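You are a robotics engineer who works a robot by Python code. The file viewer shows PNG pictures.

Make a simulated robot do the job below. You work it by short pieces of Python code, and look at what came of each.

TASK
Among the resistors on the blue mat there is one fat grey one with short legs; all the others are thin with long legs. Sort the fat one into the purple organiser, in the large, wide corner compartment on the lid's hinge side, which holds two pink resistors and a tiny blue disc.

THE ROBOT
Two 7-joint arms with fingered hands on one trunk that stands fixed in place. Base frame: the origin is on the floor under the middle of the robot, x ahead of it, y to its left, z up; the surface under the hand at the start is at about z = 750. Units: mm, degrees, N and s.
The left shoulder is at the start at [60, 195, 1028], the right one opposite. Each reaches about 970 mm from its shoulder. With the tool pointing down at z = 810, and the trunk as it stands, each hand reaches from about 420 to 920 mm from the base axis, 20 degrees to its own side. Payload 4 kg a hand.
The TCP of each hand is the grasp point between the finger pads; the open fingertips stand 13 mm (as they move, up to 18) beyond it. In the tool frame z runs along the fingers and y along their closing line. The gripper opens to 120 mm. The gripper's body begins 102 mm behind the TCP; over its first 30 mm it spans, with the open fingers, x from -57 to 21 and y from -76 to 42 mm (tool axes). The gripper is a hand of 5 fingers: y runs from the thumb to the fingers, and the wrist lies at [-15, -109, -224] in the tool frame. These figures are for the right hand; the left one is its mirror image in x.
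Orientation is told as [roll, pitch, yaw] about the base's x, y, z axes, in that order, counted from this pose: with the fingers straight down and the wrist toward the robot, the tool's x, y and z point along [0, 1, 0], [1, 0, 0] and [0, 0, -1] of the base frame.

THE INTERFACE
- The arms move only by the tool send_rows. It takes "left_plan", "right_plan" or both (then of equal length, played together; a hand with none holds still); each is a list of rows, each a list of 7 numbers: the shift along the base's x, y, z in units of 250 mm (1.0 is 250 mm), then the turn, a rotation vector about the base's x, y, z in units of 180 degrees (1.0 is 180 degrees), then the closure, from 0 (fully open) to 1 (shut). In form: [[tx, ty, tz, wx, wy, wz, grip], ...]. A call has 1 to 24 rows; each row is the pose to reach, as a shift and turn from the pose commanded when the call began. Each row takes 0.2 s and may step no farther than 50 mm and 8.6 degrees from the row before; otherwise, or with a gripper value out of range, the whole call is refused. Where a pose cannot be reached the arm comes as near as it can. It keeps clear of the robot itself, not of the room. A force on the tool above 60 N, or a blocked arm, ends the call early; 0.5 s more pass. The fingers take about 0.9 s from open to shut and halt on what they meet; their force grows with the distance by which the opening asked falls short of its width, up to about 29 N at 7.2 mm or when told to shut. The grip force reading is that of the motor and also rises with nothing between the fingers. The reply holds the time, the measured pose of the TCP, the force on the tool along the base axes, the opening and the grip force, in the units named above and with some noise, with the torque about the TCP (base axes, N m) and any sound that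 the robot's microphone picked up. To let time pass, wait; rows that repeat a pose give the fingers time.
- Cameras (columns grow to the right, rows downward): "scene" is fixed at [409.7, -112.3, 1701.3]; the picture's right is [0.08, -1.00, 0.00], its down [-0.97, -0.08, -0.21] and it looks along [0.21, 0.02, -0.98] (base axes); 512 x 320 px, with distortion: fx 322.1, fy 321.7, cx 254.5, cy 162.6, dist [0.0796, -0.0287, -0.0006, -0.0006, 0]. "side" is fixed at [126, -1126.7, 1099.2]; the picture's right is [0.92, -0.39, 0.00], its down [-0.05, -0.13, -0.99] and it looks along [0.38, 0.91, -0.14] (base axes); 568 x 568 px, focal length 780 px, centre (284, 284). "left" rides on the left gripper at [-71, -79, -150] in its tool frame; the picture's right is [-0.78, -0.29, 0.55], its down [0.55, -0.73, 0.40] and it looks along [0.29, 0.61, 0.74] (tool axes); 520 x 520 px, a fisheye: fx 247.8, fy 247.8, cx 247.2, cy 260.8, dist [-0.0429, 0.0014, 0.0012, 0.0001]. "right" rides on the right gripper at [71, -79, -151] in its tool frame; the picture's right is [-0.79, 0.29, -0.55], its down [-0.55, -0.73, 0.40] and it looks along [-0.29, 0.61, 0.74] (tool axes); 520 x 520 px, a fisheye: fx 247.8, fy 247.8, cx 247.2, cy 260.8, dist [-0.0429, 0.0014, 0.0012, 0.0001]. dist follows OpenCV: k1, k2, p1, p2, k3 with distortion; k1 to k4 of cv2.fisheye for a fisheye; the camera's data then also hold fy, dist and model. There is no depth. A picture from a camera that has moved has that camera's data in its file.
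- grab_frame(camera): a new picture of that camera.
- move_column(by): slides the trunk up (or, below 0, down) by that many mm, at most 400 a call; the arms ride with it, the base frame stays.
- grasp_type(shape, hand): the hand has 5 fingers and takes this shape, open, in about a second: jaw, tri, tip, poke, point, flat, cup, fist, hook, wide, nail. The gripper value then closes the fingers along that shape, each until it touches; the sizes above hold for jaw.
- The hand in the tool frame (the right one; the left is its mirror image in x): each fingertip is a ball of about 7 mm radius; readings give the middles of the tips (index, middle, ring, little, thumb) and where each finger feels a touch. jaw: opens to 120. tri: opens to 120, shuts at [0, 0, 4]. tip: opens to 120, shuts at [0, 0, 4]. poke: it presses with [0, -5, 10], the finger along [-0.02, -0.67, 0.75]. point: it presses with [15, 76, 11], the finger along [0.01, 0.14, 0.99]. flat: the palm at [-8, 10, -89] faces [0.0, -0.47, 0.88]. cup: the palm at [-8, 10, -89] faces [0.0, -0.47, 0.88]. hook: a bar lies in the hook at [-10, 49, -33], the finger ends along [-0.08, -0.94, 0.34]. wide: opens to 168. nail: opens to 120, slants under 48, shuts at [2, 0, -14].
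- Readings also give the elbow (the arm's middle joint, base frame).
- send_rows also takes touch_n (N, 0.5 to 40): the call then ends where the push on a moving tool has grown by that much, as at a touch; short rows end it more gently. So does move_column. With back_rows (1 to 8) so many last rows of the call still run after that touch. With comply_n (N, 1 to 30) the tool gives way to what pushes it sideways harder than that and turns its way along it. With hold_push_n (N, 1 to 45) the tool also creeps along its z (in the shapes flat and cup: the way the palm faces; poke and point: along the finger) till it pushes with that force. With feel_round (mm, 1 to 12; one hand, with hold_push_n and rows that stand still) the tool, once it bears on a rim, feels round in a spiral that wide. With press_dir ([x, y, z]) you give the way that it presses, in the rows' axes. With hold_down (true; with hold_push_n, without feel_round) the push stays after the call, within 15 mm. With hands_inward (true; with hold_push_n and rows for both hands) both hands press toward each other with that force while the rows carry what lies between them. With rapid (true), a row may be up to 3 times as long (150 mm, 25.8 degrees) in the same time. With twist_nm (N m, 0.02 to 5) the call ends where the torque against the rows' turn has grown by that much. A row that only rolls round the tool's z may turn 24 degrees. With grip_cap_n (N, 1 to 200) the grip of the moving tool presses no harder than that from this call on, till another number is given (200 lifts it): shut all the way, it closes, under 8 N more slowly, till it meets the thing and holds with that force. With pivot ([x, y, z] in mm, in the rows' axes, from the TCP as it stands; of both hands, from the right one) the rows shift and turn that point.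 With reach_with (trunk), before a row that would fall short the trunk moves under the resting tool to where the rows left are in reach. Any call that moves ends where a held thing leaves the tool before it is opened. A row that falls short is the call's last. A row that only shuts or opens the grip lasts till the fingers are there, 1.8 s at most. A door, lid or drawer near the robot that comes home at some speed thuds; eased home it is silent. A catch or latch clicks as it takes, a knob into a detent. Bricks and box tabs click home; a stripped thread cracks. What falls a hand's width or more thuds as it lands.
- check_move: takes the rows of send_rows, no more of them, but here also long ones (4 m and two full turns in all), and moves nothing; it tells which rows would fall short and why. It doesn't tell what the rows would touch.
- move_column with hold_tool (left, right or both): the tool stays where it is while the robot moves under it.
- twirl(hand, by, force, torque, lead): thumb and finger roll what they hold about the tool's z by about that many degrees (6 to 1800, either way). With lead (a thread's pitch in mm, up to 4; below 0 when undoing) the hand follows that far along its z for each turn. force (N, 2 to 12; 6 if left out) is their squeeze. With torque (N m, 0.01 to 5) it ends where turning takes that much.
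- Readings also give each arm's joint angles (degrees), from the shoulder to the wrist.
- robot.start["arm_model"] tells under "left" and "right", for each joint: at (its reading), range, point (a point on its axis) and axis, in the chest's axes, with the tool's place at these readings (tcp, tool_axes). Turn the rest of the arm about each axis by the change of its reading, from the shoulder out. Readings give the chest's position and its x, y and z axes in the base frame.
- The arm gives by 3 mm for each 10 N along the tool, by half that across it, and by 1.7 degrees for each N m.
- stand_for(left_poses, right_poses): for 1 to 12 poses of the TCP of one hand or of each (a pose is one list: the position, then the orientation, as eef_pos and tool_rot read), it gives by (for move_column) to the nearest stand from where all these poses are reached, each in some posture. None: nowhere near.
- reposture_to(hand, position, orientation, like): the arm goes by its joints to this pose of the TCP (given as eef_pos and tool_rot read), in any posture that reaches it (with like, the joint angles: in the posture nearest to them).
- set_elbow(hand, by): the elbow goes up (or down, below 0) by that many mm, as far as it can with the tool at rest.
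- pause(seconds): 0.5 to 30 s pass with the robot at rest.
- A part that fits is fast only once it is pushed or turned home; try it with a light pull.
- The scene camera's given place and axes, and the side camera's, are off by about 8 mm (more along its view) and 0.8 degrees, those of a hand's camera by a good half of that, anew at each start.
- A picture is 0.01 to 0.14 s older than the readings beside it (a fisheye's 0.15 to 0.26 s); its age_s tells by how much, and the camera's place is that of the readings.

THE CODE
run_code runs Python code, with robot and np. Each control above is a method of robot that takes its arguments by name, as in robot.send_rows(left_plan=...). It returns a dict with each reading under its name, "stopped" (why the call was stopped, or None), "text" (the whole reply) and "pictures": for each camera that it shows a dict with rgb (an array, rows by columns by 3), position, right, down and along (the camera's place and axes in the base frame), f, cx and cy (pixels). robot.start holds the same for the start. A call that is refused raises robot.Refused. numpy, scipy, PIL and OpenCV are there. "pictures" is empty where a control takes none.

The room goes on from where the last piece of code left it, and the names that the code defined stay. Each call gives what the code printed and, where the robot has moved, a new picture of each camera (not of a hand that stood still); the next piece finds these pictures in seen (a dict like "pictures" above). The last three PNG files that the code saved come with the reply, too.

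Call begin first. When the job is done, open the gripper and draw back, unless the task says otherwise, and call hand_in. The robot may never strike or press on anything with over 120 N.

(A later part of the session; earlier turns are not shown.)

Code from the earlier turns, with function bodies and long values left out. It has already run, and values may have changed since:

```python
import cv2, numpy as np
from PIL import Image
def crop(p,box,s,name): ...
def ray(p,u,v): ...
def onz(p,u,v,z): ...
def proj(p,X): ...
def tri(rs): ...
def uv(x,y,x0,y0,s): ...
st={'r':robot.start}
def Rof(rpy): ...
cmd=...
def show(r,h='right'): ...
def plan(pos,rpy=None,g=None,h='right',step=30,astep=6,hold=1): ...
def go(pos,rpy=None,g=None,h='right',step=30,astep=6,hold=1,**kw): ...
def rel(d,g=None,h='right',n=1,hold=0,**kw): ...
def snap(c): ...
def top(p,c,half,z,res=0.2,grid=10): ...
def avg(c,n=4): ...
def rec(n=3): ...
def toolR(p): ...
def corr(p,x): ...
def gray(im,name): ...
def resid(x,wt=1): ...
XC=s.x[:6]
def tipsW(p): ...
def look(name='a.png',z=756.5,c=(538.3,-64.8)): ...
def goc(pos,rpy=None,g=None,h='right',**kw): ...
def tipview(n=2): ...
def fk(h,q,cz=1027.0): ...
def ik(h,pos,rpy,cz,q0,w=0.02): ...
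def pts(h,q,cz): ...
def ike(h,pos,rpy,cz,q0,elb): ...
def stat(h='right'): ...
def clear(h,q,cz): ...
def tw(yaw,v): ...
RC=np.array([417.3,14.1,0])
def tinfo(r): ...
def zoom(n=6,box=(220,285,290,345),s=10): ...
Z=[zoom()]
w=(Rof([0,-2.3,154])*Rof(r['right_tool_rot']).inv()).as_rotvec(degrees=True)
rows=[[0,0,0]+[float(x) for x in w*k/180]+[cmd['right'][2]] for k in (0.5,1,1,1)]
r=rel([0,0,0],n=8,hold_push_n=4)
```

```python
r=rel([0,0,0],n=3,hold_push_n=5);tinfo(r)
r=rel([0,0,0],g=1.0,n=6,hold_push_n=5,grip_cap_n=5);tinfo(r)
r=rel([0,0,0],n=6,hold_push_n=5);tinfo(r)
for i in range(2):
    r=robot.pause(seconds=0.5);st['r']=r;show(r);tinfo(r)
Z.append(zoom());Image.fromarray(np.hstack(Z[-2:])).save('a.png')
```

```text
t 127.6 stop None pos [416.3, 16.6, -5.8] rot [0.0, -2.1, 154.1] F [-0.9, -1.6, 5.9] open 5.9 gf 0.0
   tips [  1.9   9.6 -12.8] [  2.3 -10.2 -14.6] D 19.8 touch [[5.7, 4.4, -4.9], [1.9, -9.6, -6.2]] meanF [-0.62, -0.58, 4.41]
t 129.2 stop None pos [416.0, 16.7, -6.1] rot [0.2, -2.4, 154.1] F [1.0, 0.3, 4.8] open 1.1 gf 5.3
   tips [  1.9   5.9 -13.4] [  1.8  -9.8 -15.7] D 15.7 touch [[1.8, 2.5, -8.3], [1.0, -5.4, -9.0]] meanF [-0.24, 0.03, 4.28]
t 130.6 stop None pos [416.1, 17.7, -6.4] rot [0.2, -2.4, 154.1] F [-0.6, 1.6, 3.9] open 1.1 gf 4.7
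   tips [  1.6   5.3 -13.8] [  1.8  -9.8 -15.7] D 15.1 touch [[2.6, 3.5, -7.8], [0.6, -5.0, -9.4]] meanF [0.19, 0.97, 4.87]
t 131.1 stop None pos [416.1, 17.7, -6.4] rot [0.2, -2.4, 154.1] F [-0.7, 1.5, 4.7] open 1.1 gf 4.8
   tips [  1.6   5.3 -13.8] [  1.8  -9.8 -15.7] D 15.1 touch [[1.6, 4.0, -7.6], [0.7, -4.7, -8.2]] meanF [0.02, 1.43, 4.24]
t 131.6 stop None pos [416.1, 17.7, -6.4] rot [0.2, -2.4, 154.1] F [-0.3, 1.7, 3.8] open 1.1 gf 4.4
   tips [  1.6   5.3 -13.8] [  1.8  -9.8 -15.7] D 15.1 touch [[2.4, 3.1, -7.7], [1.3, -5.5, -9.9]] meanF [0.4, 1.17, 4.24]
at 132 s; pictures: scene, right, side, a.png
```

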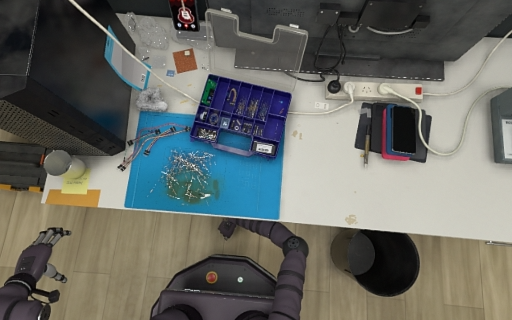

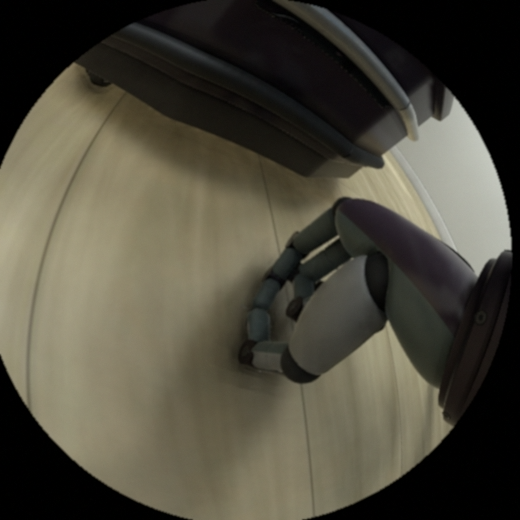

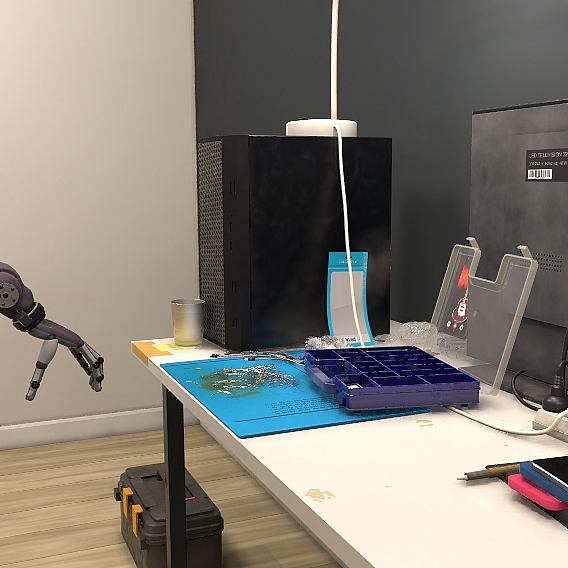

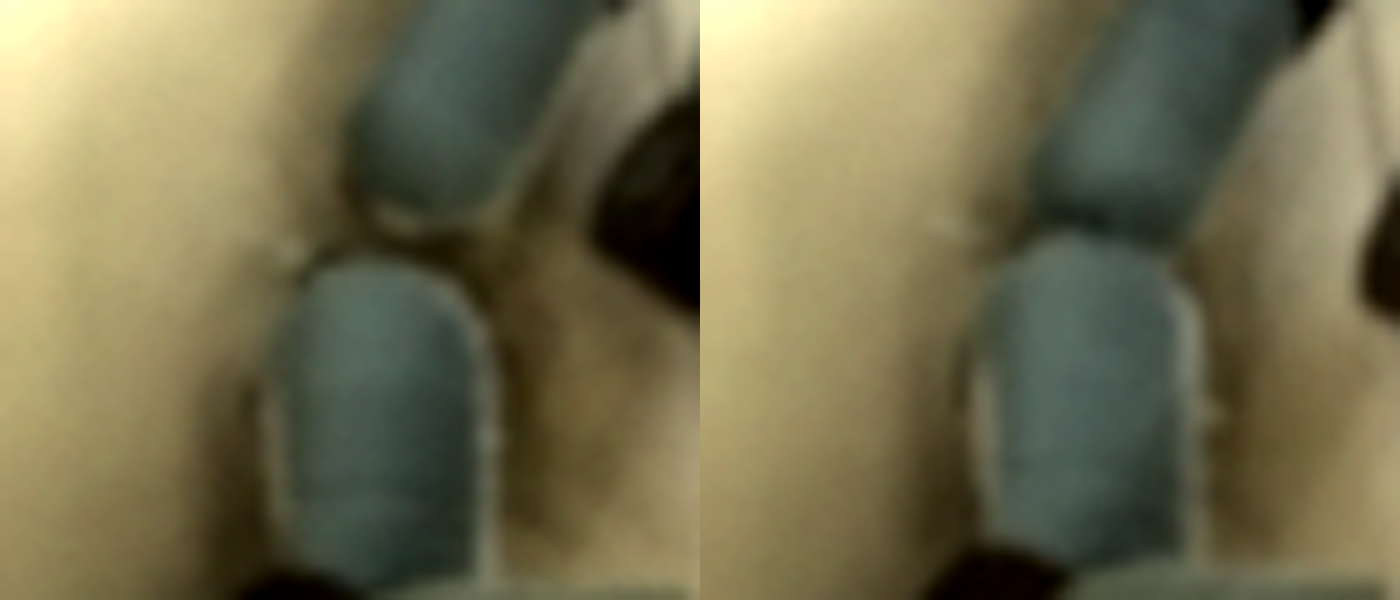

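```python
def watch(n=3,dt=0.5):
    T=[]
    for i in range(n):
        r=robot.pause(seconds=dt);st['r']=r
        t=r.get('right_touch') or [None]*5
        T.append([x if x is not None else [np.nan]*3 for x in (t[0],t[4])])
    t=np.array(r['right_fingertips']);T=np.array(T,float)
    print('  t',r['clock'],'z',r['right_eef_pos'][2],'Fz',r['right_mean force'][2],'open',r['right_opening'],'gf',r['right_grip_force'],'tips',t[0],t[4],'touch',np.nanmean(T[:,0],0),np.nanmean(T[:,1],0),'n',np.isfinite(T[:,:,0]).sum(0))
import warnings;warnings.simplefilter('ignore')
rel([0,0,1.5],n=1,hold=1,grip_cap_n=3);watch(4);Z.append(zoom())
rel([0,0,1.2],n=1,hold=1);watch(4);Z.append(zoom())
Image.fromarray(np.hstack(Z[-2:])).save('a.png')
```

```text
t 132.6 stop None pos [416.2, 17.4, -6.1] rot [0.2, -2.4, 154.1] F [0.8, 0.4, 2.6] open 0.7 gf 2.9
  t 134.7 z -6.1 Fz 2.29 open 0.7 gf 3.1 tips [  1.8   5.8 -12.9] [  1.8  -9.8 -15.7] touch [ 2.15  0.88 -9.33] [ 0.97 -5.2  -9.2 ] n [4 4]
t 135.1 stop None pos [416.0, 16.8, -7.1] rot [0.3, -2.4, 154.1] F [0.1, 0.6, 0.3] open 0.6 gf 3.2
  t 137.2 z -6.9 Fz 0.08 open 0.5 gf 2.9 tips [  1.8   5.8 -12.9] [  1.8  -9.8 -15.7] touch [ 0.72 -0.2  -9.03] [ 1.35 -3.25 -9.47] n [4 4]
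at 137 s; pictures: scene, side, a.png
```

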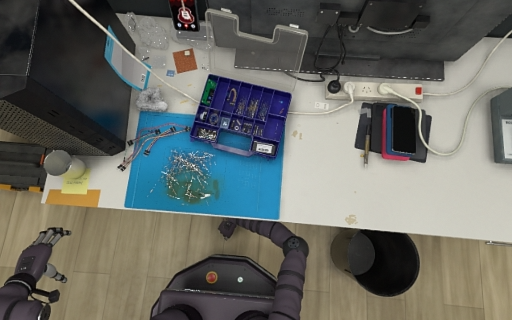

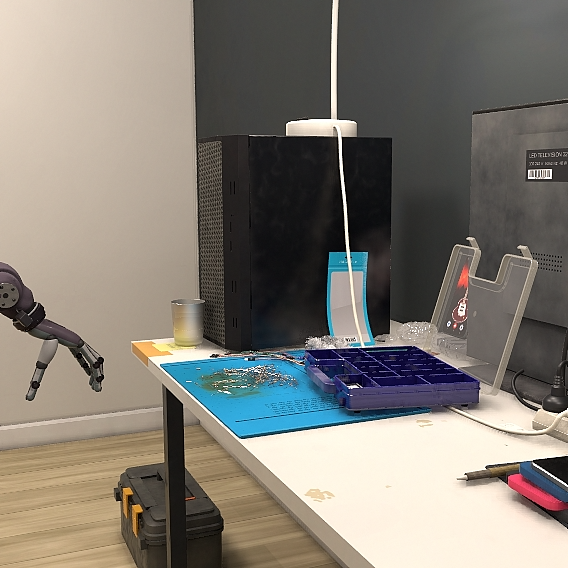

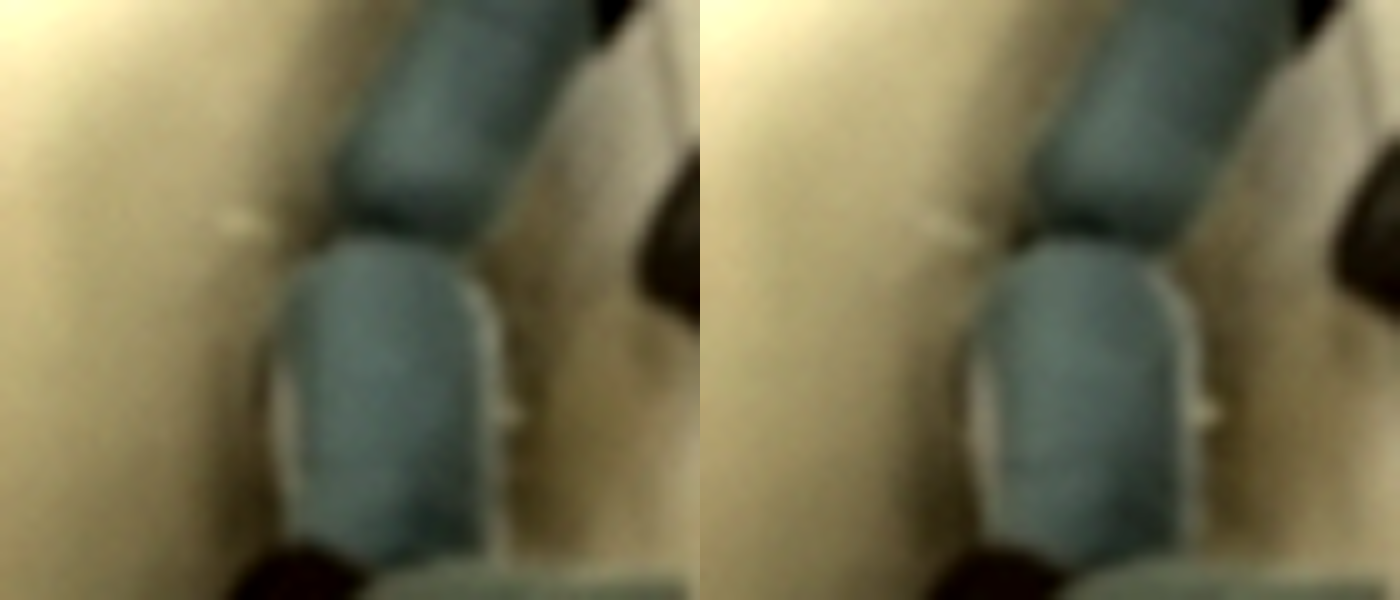

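```python
rel([0,0,2],n=1,hold=1);watch(4);Z.append(zoom())
watch(6);watch(6);Z.append(zoom())
Image.fromarray(np.hstack(Z[-2:])).save('a.png')
```

```text
t 137.7 stop None pos [415.9, 15.3, -5.9] rot [0.3, -2.4, 154.0] F [-1.0, 0.1, 0.6] open 0.0 gf 2.7
  t 139.8 z -4.2 Fz -0.27 open 0.1 gf 3.0 tips [  1.8   5.8 -12.9] [  1.8  -9.8 -15.7] touch [ 0.2   0.1  -8.38] [-0.12 -3.17 -8.2 ] n [4 4]
  t 142.8 z -4.2 Fz -0.13 open 0.1 gf 3.0 tips [  1.8   5.8 -12.9] [  1.8  -9.8 -15.7] touch [ 0.1  -0.02 -9.2 ] [-0.1  -3.07 -7.92] n [6 6]
  t 145.9 z -4.2 Fz -0.1 open 0.1 gf 2.6 tips [  1.8   5.8 -12.9] [  1.8  -9.8 -15.7] touch [ 0.05 -0.02 -9.  ] [ 0.17 -2.8  -7.82] n [6 6]
at 146 s; pictures: scene, side, a.png
```

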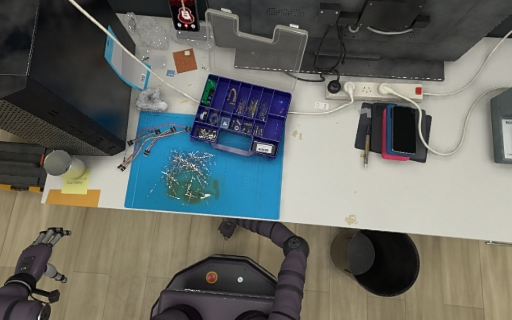

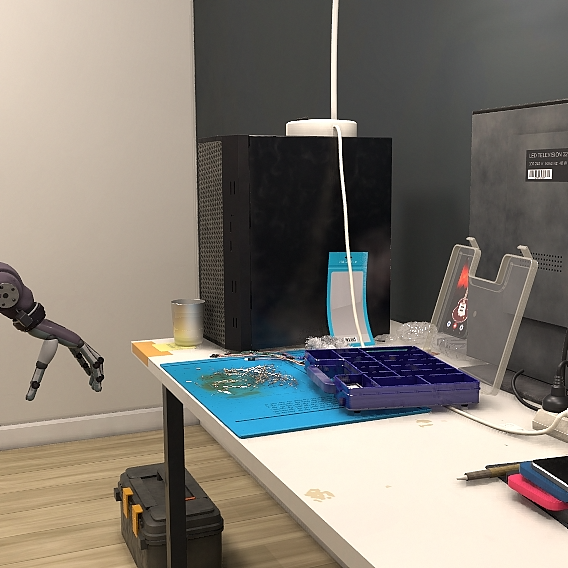

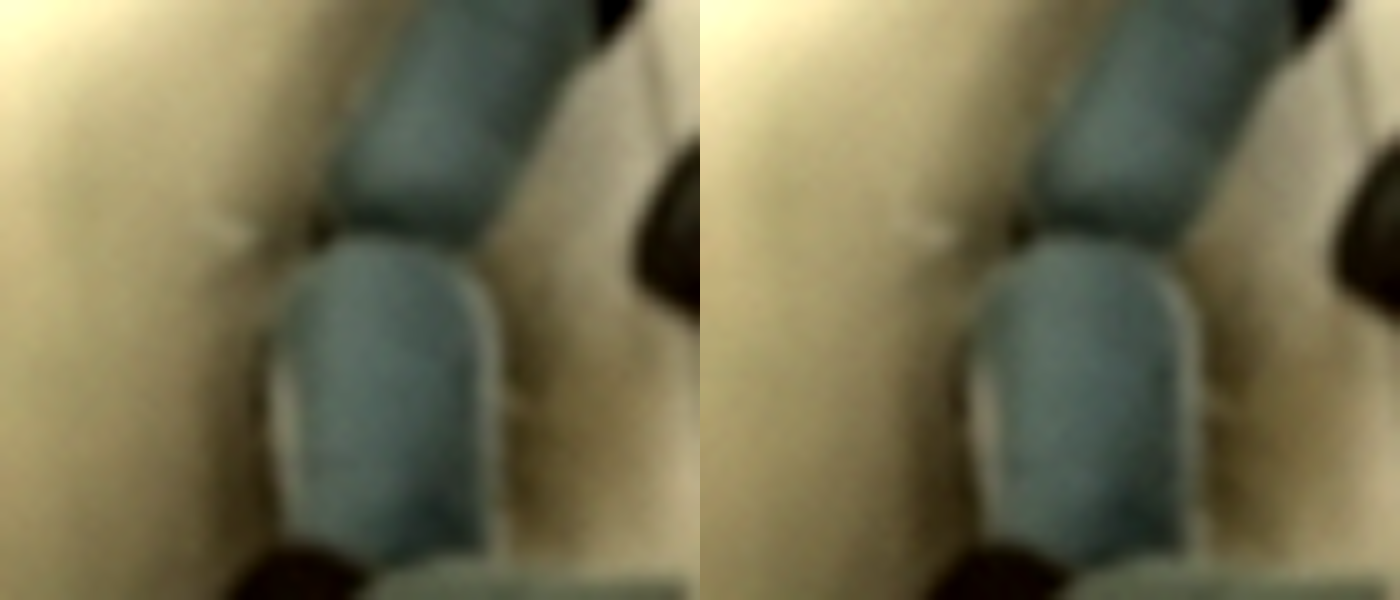

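```python
def held(r): 
    t=r.get('right_touch'); return bool(t) and t[0] is not None and t[4] is not None and not r['stopped']
def mv(pos,rpy,**kw):
    r=goc(pos,rpy,**kw)
    if not held(r): raise RuntimeError('not held? '+str(r.get('right_touch')))
    return r
rel([0,0,3],n=1,hold=1);watch(4)
mv([470,10,1],[0,-2.3,150],step=12,astep=4);watch(6);Z.append(zoom());stat()
mv([490,-10,1],[0,-2.3,125],step=12,astep=4);watch(6);stat()
watch(10,2);Z.append(zoom())
Image.fromarray(np.hstack(Z[-2:])).save('a.png')
```

```text
t 146.4 stop None pos [416.0, 16.3, -1.9] rot [0.3, -2.4, 154.0] F [0.4, 0.2, 0.3] open 0.1 gf 3.2
  t 148.4 z -1.5 Fz 0.42 open 0.1 gf 2.9 tips [  1.8   5.8 -12.9] [  1.8  -9.8 -15.7] touch [-0.05  0.07 -9.12] [-0.4  -3.05 -8.  ] n [4 4]
t 149.9 stop None pos [469.5, 10.9, 1.2] rot [-0.4, -2.3, 150.0] F [0.0, 0.1, -0.5] open 0.1 gf 2.9
  t 153.0 z 1.1 Fz 0.0 open 0.1 gf 3.2 tips [  1.8   5.8 -12.9] [  1.8  -9.8 -15.7] touch [ 0.1  -0.23 -9.05] [-0.3  -3.38 -8.1 ] n [6 6]
  q [24.2, 108.4, 47.9, 68.7, -65.3, 67.3, -107.6] elbow [367.4, -249.6, 434.5] cz 600.6 clear (152, 81)
t 155.0 stop None pos [490.6, -10.3, 0.7] rot [-0.1, -2.5, 124.9] F [-1.1, 0.7, -0.1] open 0.1 gf 2.7
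  t 158.1 z 0.7 Fz -0.29 open 0.1 gf 3.1 tips [  1.8   5.8 -12.9] [  1.8  -9.8 -15.7] touch [ 0.02  0.05 -9.27] [ 0.17 -2.98 -7.85] n [6 6]
  q [31.2, 103.9, 45.4, 74.4, -61.4, 52.3, -92.6] elbow [364.4, -299.8, 448.4] cz 601.7 clear (146, 118)
  t 178.1 z 0.7 Fz 0.0 open 0.0 gf 3.4 tips [  3.4   6.2 -13.9] [  2.5  -8.4 -13.6] touch [ 0.81  0.94 -8.18] [ 0.81 -3.14 -8.26] n [10 10]
at 178 s; pictures: scene, right, side, a.png
```

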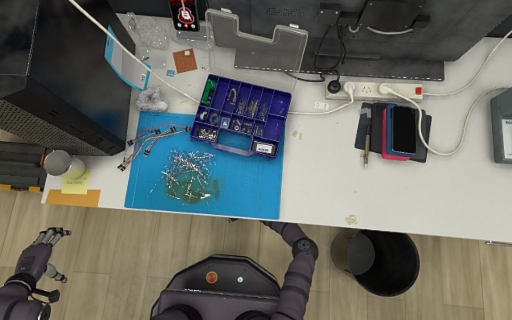

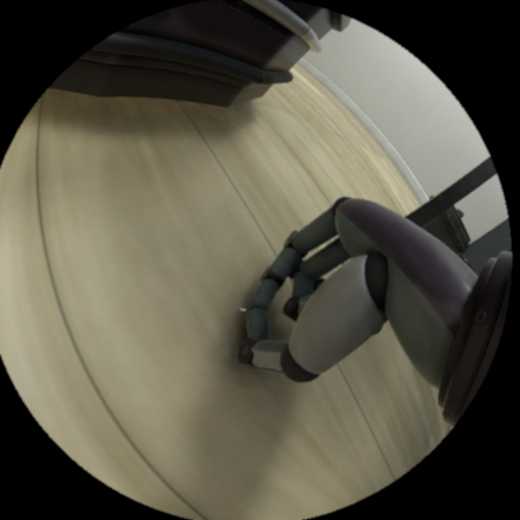

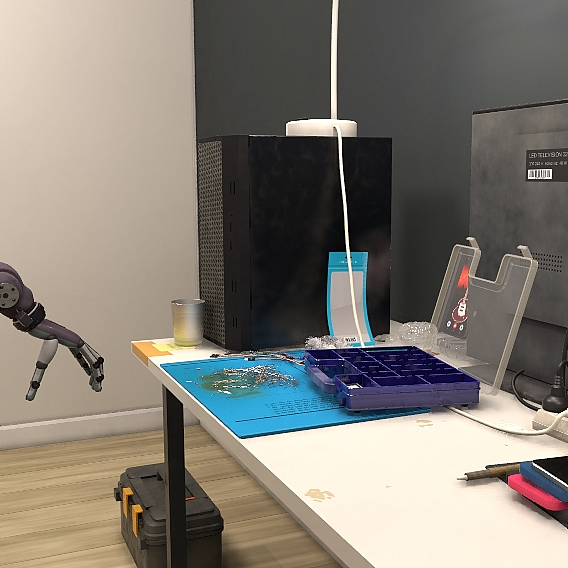

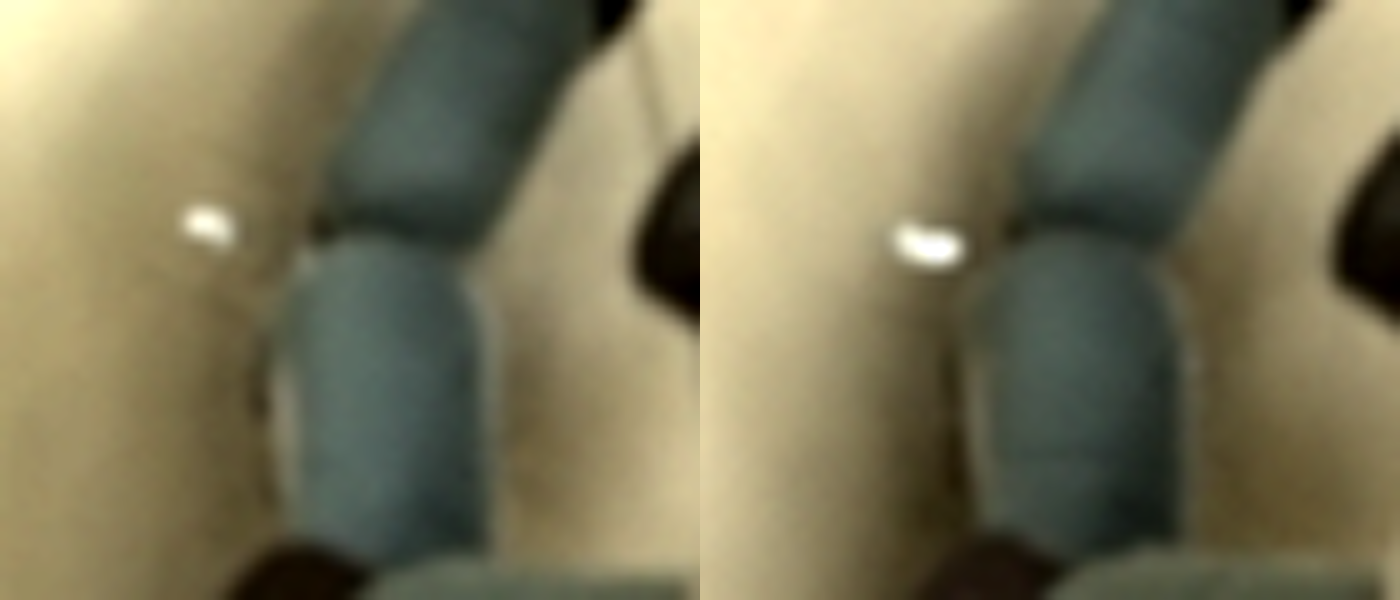

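```python
watch(8);watch(8);watch(8,1);watch(8,1);Z.append(zoom())
Image.fromarray(np.hstack(Z[-2:])).save('a.png')
```

```text
t 182.2 z 0.7 Fz -0.14 open 0.0 gf 3.0 tips [  3.4   6.2 -13.9] [  2.5  -8.4 -13.6] touch [ 0.7   1.04 -8.19] [ 0.88 -2.95 -8.1 ] n [8 8]
  t 186.2 z 0.7 Fz -0.23 open 0.0 gf 2.7 tips [  3.4   6.2 -13.9] [  2.5  -8.4 -13.6] touch [ 0.91  1.32 -8.14] [ 1.2  -2.8  -8.09] n [8 8]
  t 194.2 z 0.7 Fz -0.03 open 0.0 gf 3.3 tips [  3.4   6.2 -13.9] [  2.5  -8.4 -13.6] touch [ 0.8   0.8  -7.71] [ 1.11 -2.69 -8.18] n [8 8]
  t 202.2 z 0.7 Fz 0.1 open 0.0 gf 2.9 tips [  3.4   6.2 -13.9] [  2.5  -8.4 -13.6] touch [ 1.07  0.92 -8.21] [ 1.07 -3.12 -7.9 ] n [8 8]
at 202 s; pictures: scene, side, a.png
```

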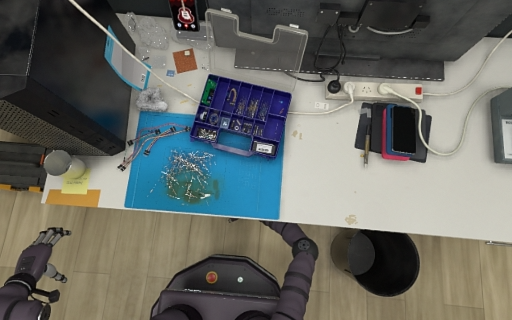

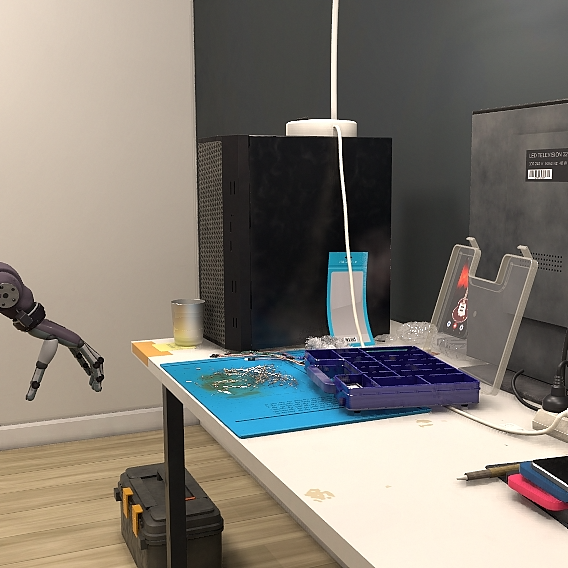

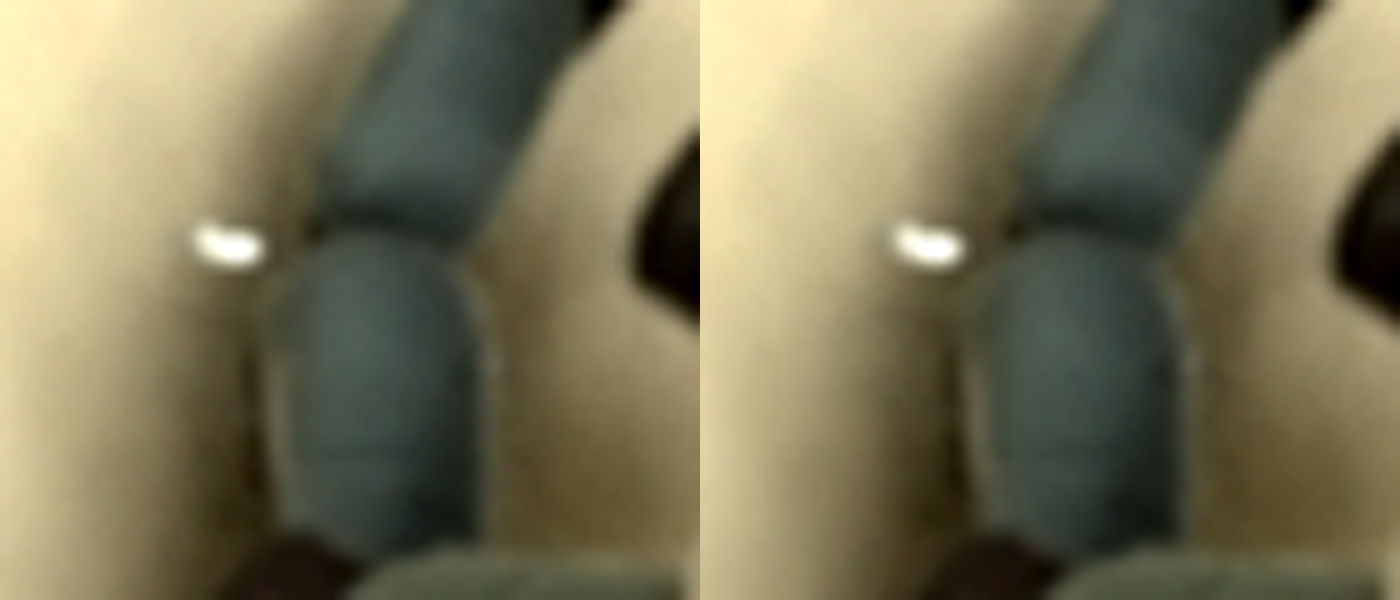

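```python
q=np.array(st['r']['right_joint angles']);
for pos,yaw,cz in (([445,-50,130],105,601),([415,-120,230],90,601),([345,-230,310],75,601),([345,-230,510],75,801),([345,-230,610],75,901),([345,-230,710],75,1001),([345,-230,830],75,1121),([450,-220,830],60,1121),([600,-200,825],30,1121),([795,-151,820],-8,1121)):
    q,e=ik('right',np.array(pos,float),[0,-2,yaw],cz,q);print(pos,yaw,cz,q.round(0),round(e,1),fk('right',q,cz)[2][3].round(0),clear('right',q,cz))
def smooth(pos,rpy,n=12,**kw):
    r=st['r'];p0=np.array(r['right_eef_pos']);d=np.array(pos,float)-p0
    w=(Rof(rpy)*Rof(r['right_tool_rot']).inv()).as_rotvec(degrees=True)
    ss=[0.5-0.5*np.cos(np.pi*(i+1)/n) for i in range(n)]
    rows=[[float(x) for x in list(d*s/250)+list(w*s/180)+[cmd['right'][2]]] for s in ss]
    c=robot.check_move(right_plan=rows)['text']
    if not c.startswith('every'): print(c);raise RuntimeError('short')
    r=robot.send_rows(right_plan=rows,**kw);st['r']=r;show(r);tinfo(r);stat()
    if cmd['right'][2]==1.0 and not held(r): raise RuntimeError('hold lost?')
    return r
smooth([480,-20,40],[0,-2,120],8)
smooth([445,-50,130],[0,-2,105],12)
smooth([415,-120,230],[0,-2,90],12)
```

```text
[445, -50, 130] 105 601 [ 35.  74.  35. 113. -58.  24. -64.] 0.0 [ 357. -388.  604.] (29, 78)
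[415, -120, 230] 90 601 [ 43.  51.  38. 132. -51.  14. -56.] 0.0 [ 289. -436.  723.] (46, 85)
[345, -230, 310] 75 601 [ 79.  32.  62. 145. -27.  18. -73.] 0.0 [ 129. -475.  806.] (105, 101)
[345, -230, 510] 75 801 [ 79.  32.  62. 145. -27.  18. -73.] 0.0 [ 129. -475. 1006.] (48, 262)
[345, -230, 610] 75 901 [ 79.  32.  62. 145. -27.  18. -73.] 0.0 [ 129. -475. 1106.] (35, 357)
[345, -230, 710] 75 1001 [ 79.  32.  62. 145. -27.  18. -73.] 0.0 [ 129. -475. 1206.] (46, 454)
[345, -230, 830] 75 1121 [ 79.  32.  62. 145. -27.  18. -73.] 0.0 [ 129. -475. 1326.] (115, 572)
[450, -220, 830] 60 1121 [ 56.  33.  46. 134. -24.   9. -58.] 0.0 [ 202. -443. 1330.] (79, 592)
[600, -200, 825] 30 1121 [ 11.  39.   8. 112.   0.  -4. -42.] 0.0 [ 307. -320. 1342.] (74, 640)
[795, -151, 820] -8 1121 [-28.  75. -40.  68.  11.  11.  17.] 0.0 [ 379.  -83. 1229.] (69, 720)
t 204.2 stop None pos [479.1, -19.3, 40.9] rot [0.0, -1.8, 120.1] F [0.6, 0.6, -0.1] open 0.0 gf 2.8
   tips [  3.4   6.2 -13.9] [  2.5  -8.4 -13.6] D 14.6 touch [[1.1, 1.6, -8.3], [1.4, -3.7, -7.8]] meanF None
  q [33.8, 95.5, 42.7, 87.8, -61.8, 45.1, -82.6] elbow [363.3, -334.6, 488.1] cz 601.7 clear (110, 110)
t 206.8 stop None pos [445.7, -51.7, 129.3] rot [-0.1, -1.9, 104.9] F [0.8, 0.4, 0.4] open 0.0 gf 2.9
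   tips [  3.4   6.2 -13.9] [  2.5  -8.4 -13.6] D 14.6 touch [[0.6, 0.4, -8.5], [1.4, -2.8, -7.8]] meanF None
  q [38.0, 75.8, 37.9, 113.6, -64.5, 26.5, -59.4] elbow [348.1, -400.2, 587.7] cz 602.0 clear (43, 79)
t 209.6 stop None pos [415.0, -119.2, 230.1] rot [-0.1, -2.1, 90.1] F [0.1, -0.6, 0.6] open 0.0 gf 2.9
   tips [  3.4   6.2 -13.9] [  2.5  -8.4 -13.6] D 14.6 touch [[0.6, 0.7, -9.0], [1.0, -3.1, -7.5]] meanF None
  q [47.1, 53.2, 40.3, 133.5, -60.9, 15.2, -47.8] elbow [281.0, -451.1, 711.1] cz 602.8 clear (52, 85)
at 210 s; pictures: scene, right, side
```

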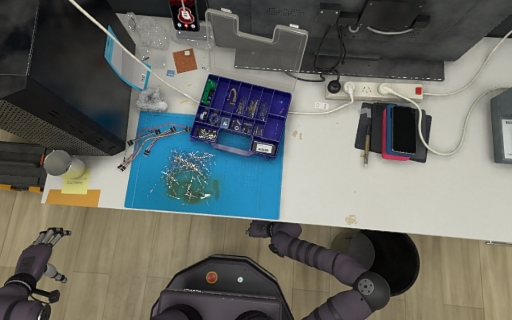

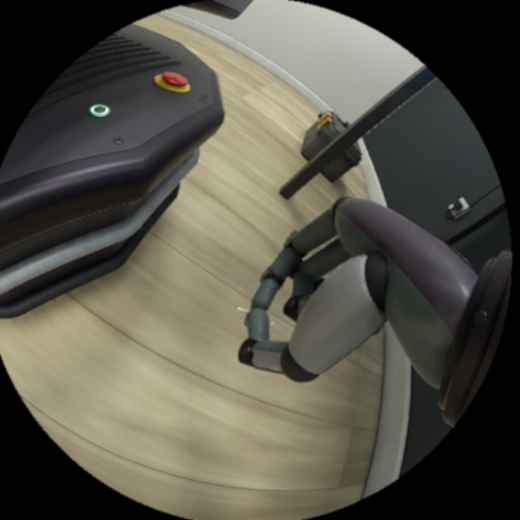

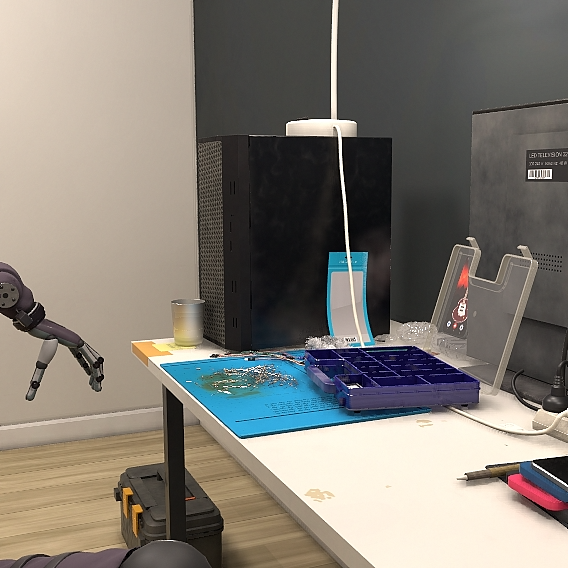

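```python
smooth([345,-200,275],[0,-2,80],12)
for by in (130,200,200):
    q=st['r']['right_joint angles'];cz=st['r']['chest position'][2]
    cl=min(clear('right',q,cz+k)[0] for k in np.linspace(0,by,9));print('min clearance',cl)
    if cl<20: break
    r=robot.move_column(by=by);st['r']=r;show(r);tinfo(r);stat()
    if not held(r): break
```

```text
t 212.4 stop None pos [345.3, -200.1, 274.4] rot [0.3, -2.0, 80.1] F [0.9, 0.0, -0.2] open 0.0 gf 3.7
   tips [  3.4   6.2 -13.9] [  2.5  -8.4 -13.6] D 14.6 touch [[0.8, 0.6, -7.9], [0.8, -3.1, -8.5]] meanF None
  q [69.4, 38.4, 51.5, 146.6, -46.8, 13.5, -59.2] elbow [170.2, -482.0, 773.1] cz 600.1 clear (110, 66)
min clearance 47
t 214.4 stop None pos [344.0, -200.1, 404.4] rot [0.4, -1.9, 80.0] F [-0.9, -0.3, -0.8] open 0.0 gf 3.1
   tips [  3.4   6.2 -13.9] [  2.5  -8.4 -13.6] D 14.6 touch [[0.7, 1.3, -7.4], [0.3, -2.9, -8.5]] meanF None
  q [69.4, 38.2, 51.8, 146.5, -45.9, 13.7, -59.7] elbow [171.4, -481.9, 904.6] cz 728.6 clear (47, 160)
min clearance 37
t 217.6 stop None pos [344.9, -199.5, 604.1] rot [0.4, -1.9, 80.0] F [1.0, 0.7, -0.2] open 0.0 gf 2.7
   tips [  3.4   6.2 -13.9] [  2.5  -8.4 -13.6] D 14.6 touch [[1.3, 1.0, -7.5], [0.5, -2.7, -7.9]] meanF None
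  q [69.0, 38.4, 51.1, 146.4, -46.2, 13.4, -59.6] elbow [172.3, -483.9, 1106.9] cz 930.3 clear (37, 348)
min clearance 37
t 220.8 stop None pos [345.4, -200.6, 804.4] rot [0.4, -1.9, 80.0] F [-0.3, 0.6, -0.5] open 0.0 gf 3.3
   tips [  3.4   6.2 -13.9] [  2.5  -8.4 -13.6] D 14.6 touch [[0.6, 1.3, -7.5], [0.8, -3.0, -7.7]] meanF None
  q [69.0, 38.4, 51.1, 146.4, -46.3, 13.4, -59.6] elbow [171.5, -482.8, 1305.9] cz 1130.6 clear (96, 545)
at 221 s; pictures: scene, right, left, side
```

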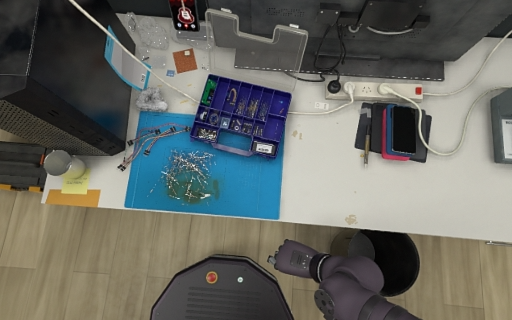

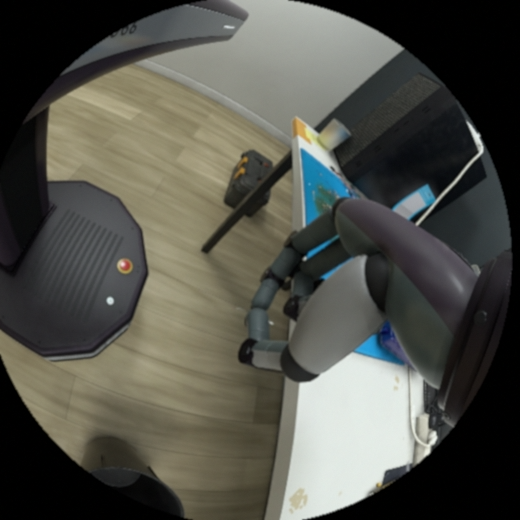

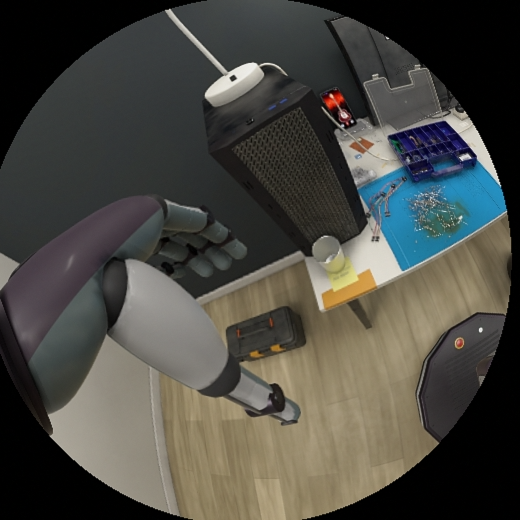

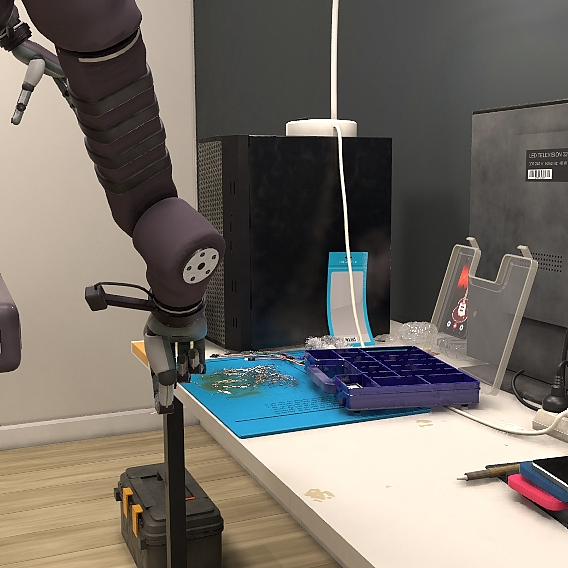

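```python
smooth([560,-255,785],[0,-2,50],20)
smooth([700,-245,805],[0,-1,10],18)
smooth([797,-152,805],[0,0,-8.5],16)
D1=corr(rec(),XC);tinfo(st['r'])
tp=tipsW(D1);print(tp[[0,4]])
im=top(D1,(795,-150),55,792,0.15)
crop(avg('side'),(390,300,520,410),7,'b.png')
Image.fromarray(im).save('a.png')
```

```text
t 225.1 stop None pos [560.1, -254.5, 786.1] rot [-0.2, -2.2, 50.1] F [0.8, 1.3, 0.6] open 0.0 gf 3.5
   tips [  3.4   6.2 -13.9] [  2.5  -8.4 -13.6] D 14.6 touch [[1.4, 1.2, -7.4], [0.9, -2.5, -7.8]] meanF None
  q [46.7, 46.4, 35.3, 115.2, -40.1, 7.5, -40.3] elbow [267.8, -446.6, 1271.8] cz 1130.6 clear (36, 599)
t 229.8 stop None pos [700.1, -244.6, 802.6] rot [-0.3, -0.7, 9.9] F [-0.9, -0.6, 0.9] open 0.0 gf 3.0
   tips [  3.4   6.2 -13.9] [  2.5  -8.4 -13.6] D 14.6 touch [[0.9, 1.1, -8.0], [1.2, -3.1, -8.4]] meanF None
  q [-4.0, 53.2, -12.9, 93.1, -5.1, -3.4, -11.8] elbow [364.0, -242.7, 1304.5] cz 1130.6 clear (54, 674)
t 233.2 stop None pos [795.4, -151.1, 805.9] rot [0.2, -0.2, -8.5] F [-0.1, -0.1, -1.0] open 0.0 gf 2.8
   tips [  3.4   6.2 -13.9] [  2.5  -8.4 -13.6] D 14.6 touch [[1.1, 1.4, -8.0], [1.3, -3.4, -8.5]] meanF None
  q [-25.8, 77.3, -38.7, 64.8, 10.5, 12.9, 17.8] elbow [386.8, -86.6, 1219.1] cz 1131.3 clear (58, 713)
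   tips [  3.4   6.2 -13.9] [  2.5  -8.4 -13.6] D 14.6 touch [[1.0, 0.9, -8.1], [1.8, -3.7, -7.8]] meanF [-0.1, -0.35, 0.43]
[[ 802.08 -148.59  819.93]
 [ 787.51 -147.33  819.58]]
at 234 s; pictures: scene, right, side, b.png, a.png
```

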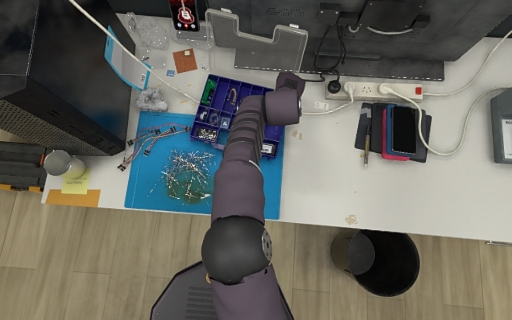

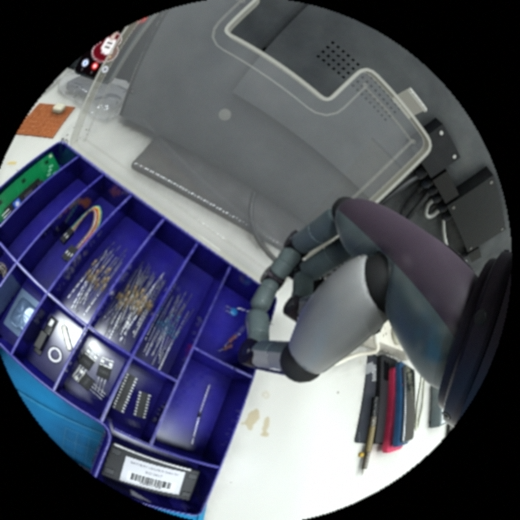

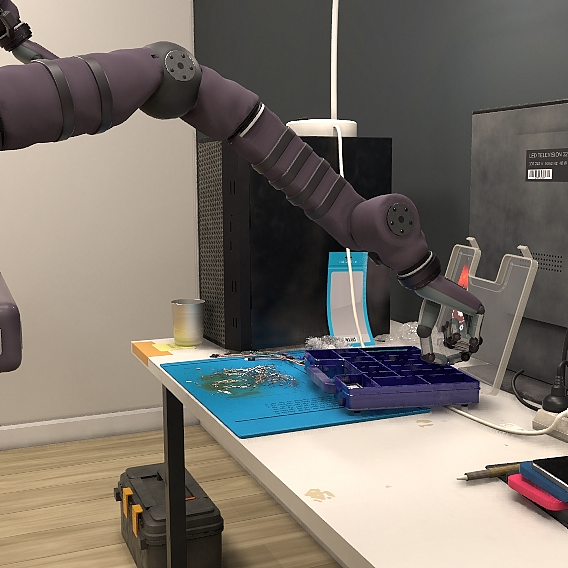

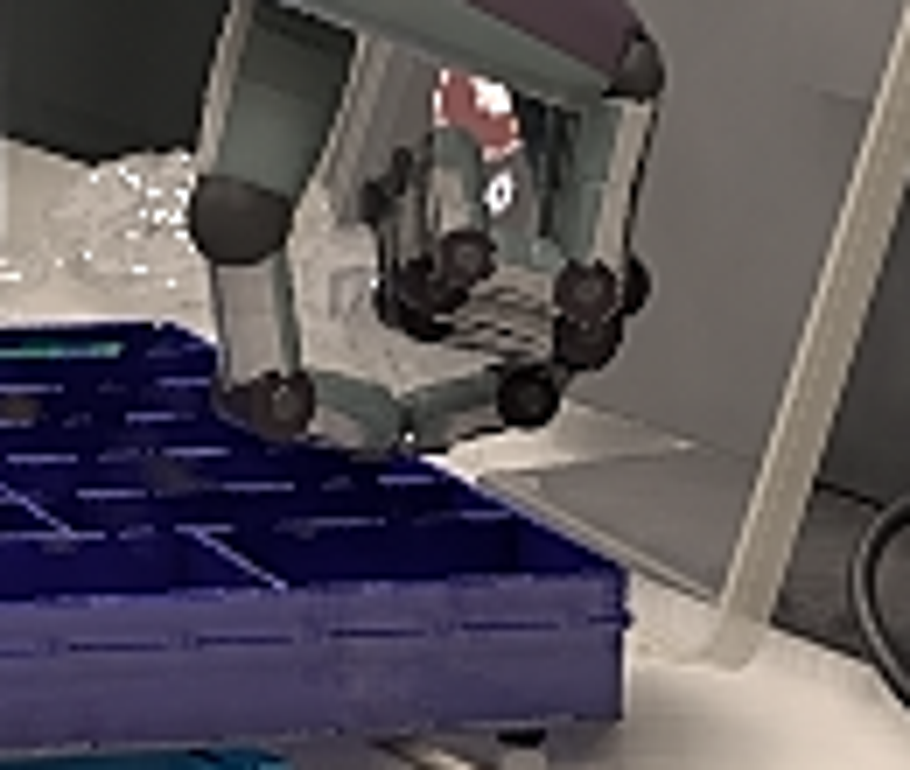

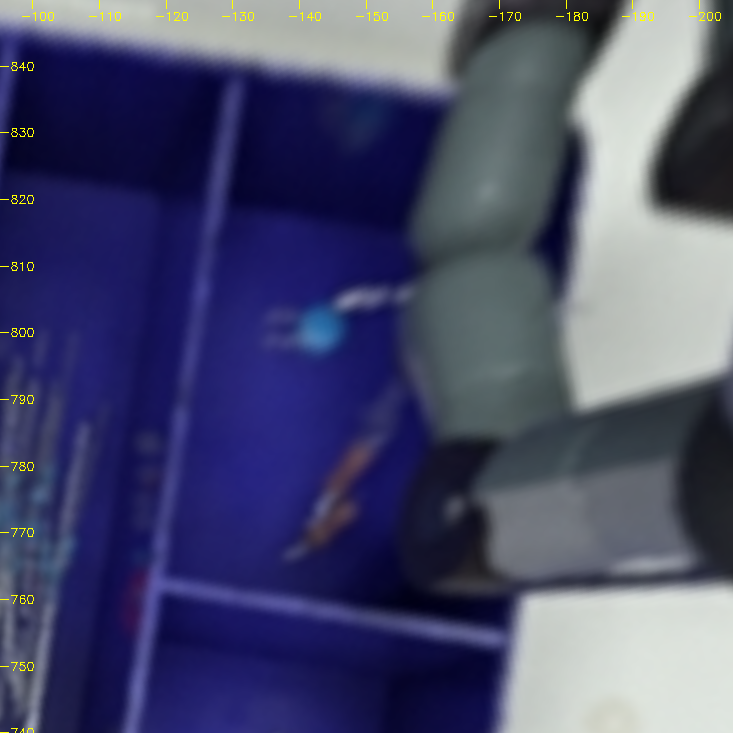

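```python
smooth([800,-152,794],[0,0,-8.5],6)
r=rel([0,0,-11],n=6,hold=1,touch_n=2.5);tinfo(r)
D2=corr(rec(),XC);tinfo(st['r']);print(st['r'].get('right_touch'))
crop(avg('side'),(390,300,520,410),7,'b.png')
Image.fromarray(top(D2,(795,-150),55,792,0.15)).save('a.png')
```

```text
t 235.3 stop None pos [801.6, -152.4, 794.3] rot [0.1, -0.1, -8.5] F [0.0, 0.5, 0.7] open 0.0 gf 2.6
   tips [  3.4   6.2 -13.9] [  2.5  -8.4 -13.6] D 14.6 touch [[1.3, 1.3, -7.4], [0.8, -2.8, -7.7]] meanF None
  q [-24.6, 79.3, -38.6, 62.1, 10.1, 13.4, 18.5] elbow [391.7, -90.4, 1209.2] cz 1131.3 clear (46, 708)
t 236.9 stop None pos [800.7, -152.0, 785.7] rot [0.1, -0.1, -8.5] F [-0.7, 0.1, -0.4] open 0.0 gf 3.3
   tips [  3.4   6.2 -13.9] [  2.5  -8.4 -13.6] D 14.6 touch [[0.4, 0.5, -7.6], [0.5, -2.5, -7.5]] meanF None
   tips [  3.4   6.2 -13.9] [  2.5  -8.4 -13.6] D 14.6 touch [[0.9, 1.2, -7.6], [1.5, -2.6, -8.3]] meanF [-0.01, -0.25, 0.01]
[[0.9, 1.2, -7.6], None, None, None, [1.5, -2.6, -8.3]]
at 237 s; pictures: scene, right, side, b.png, a.png
```

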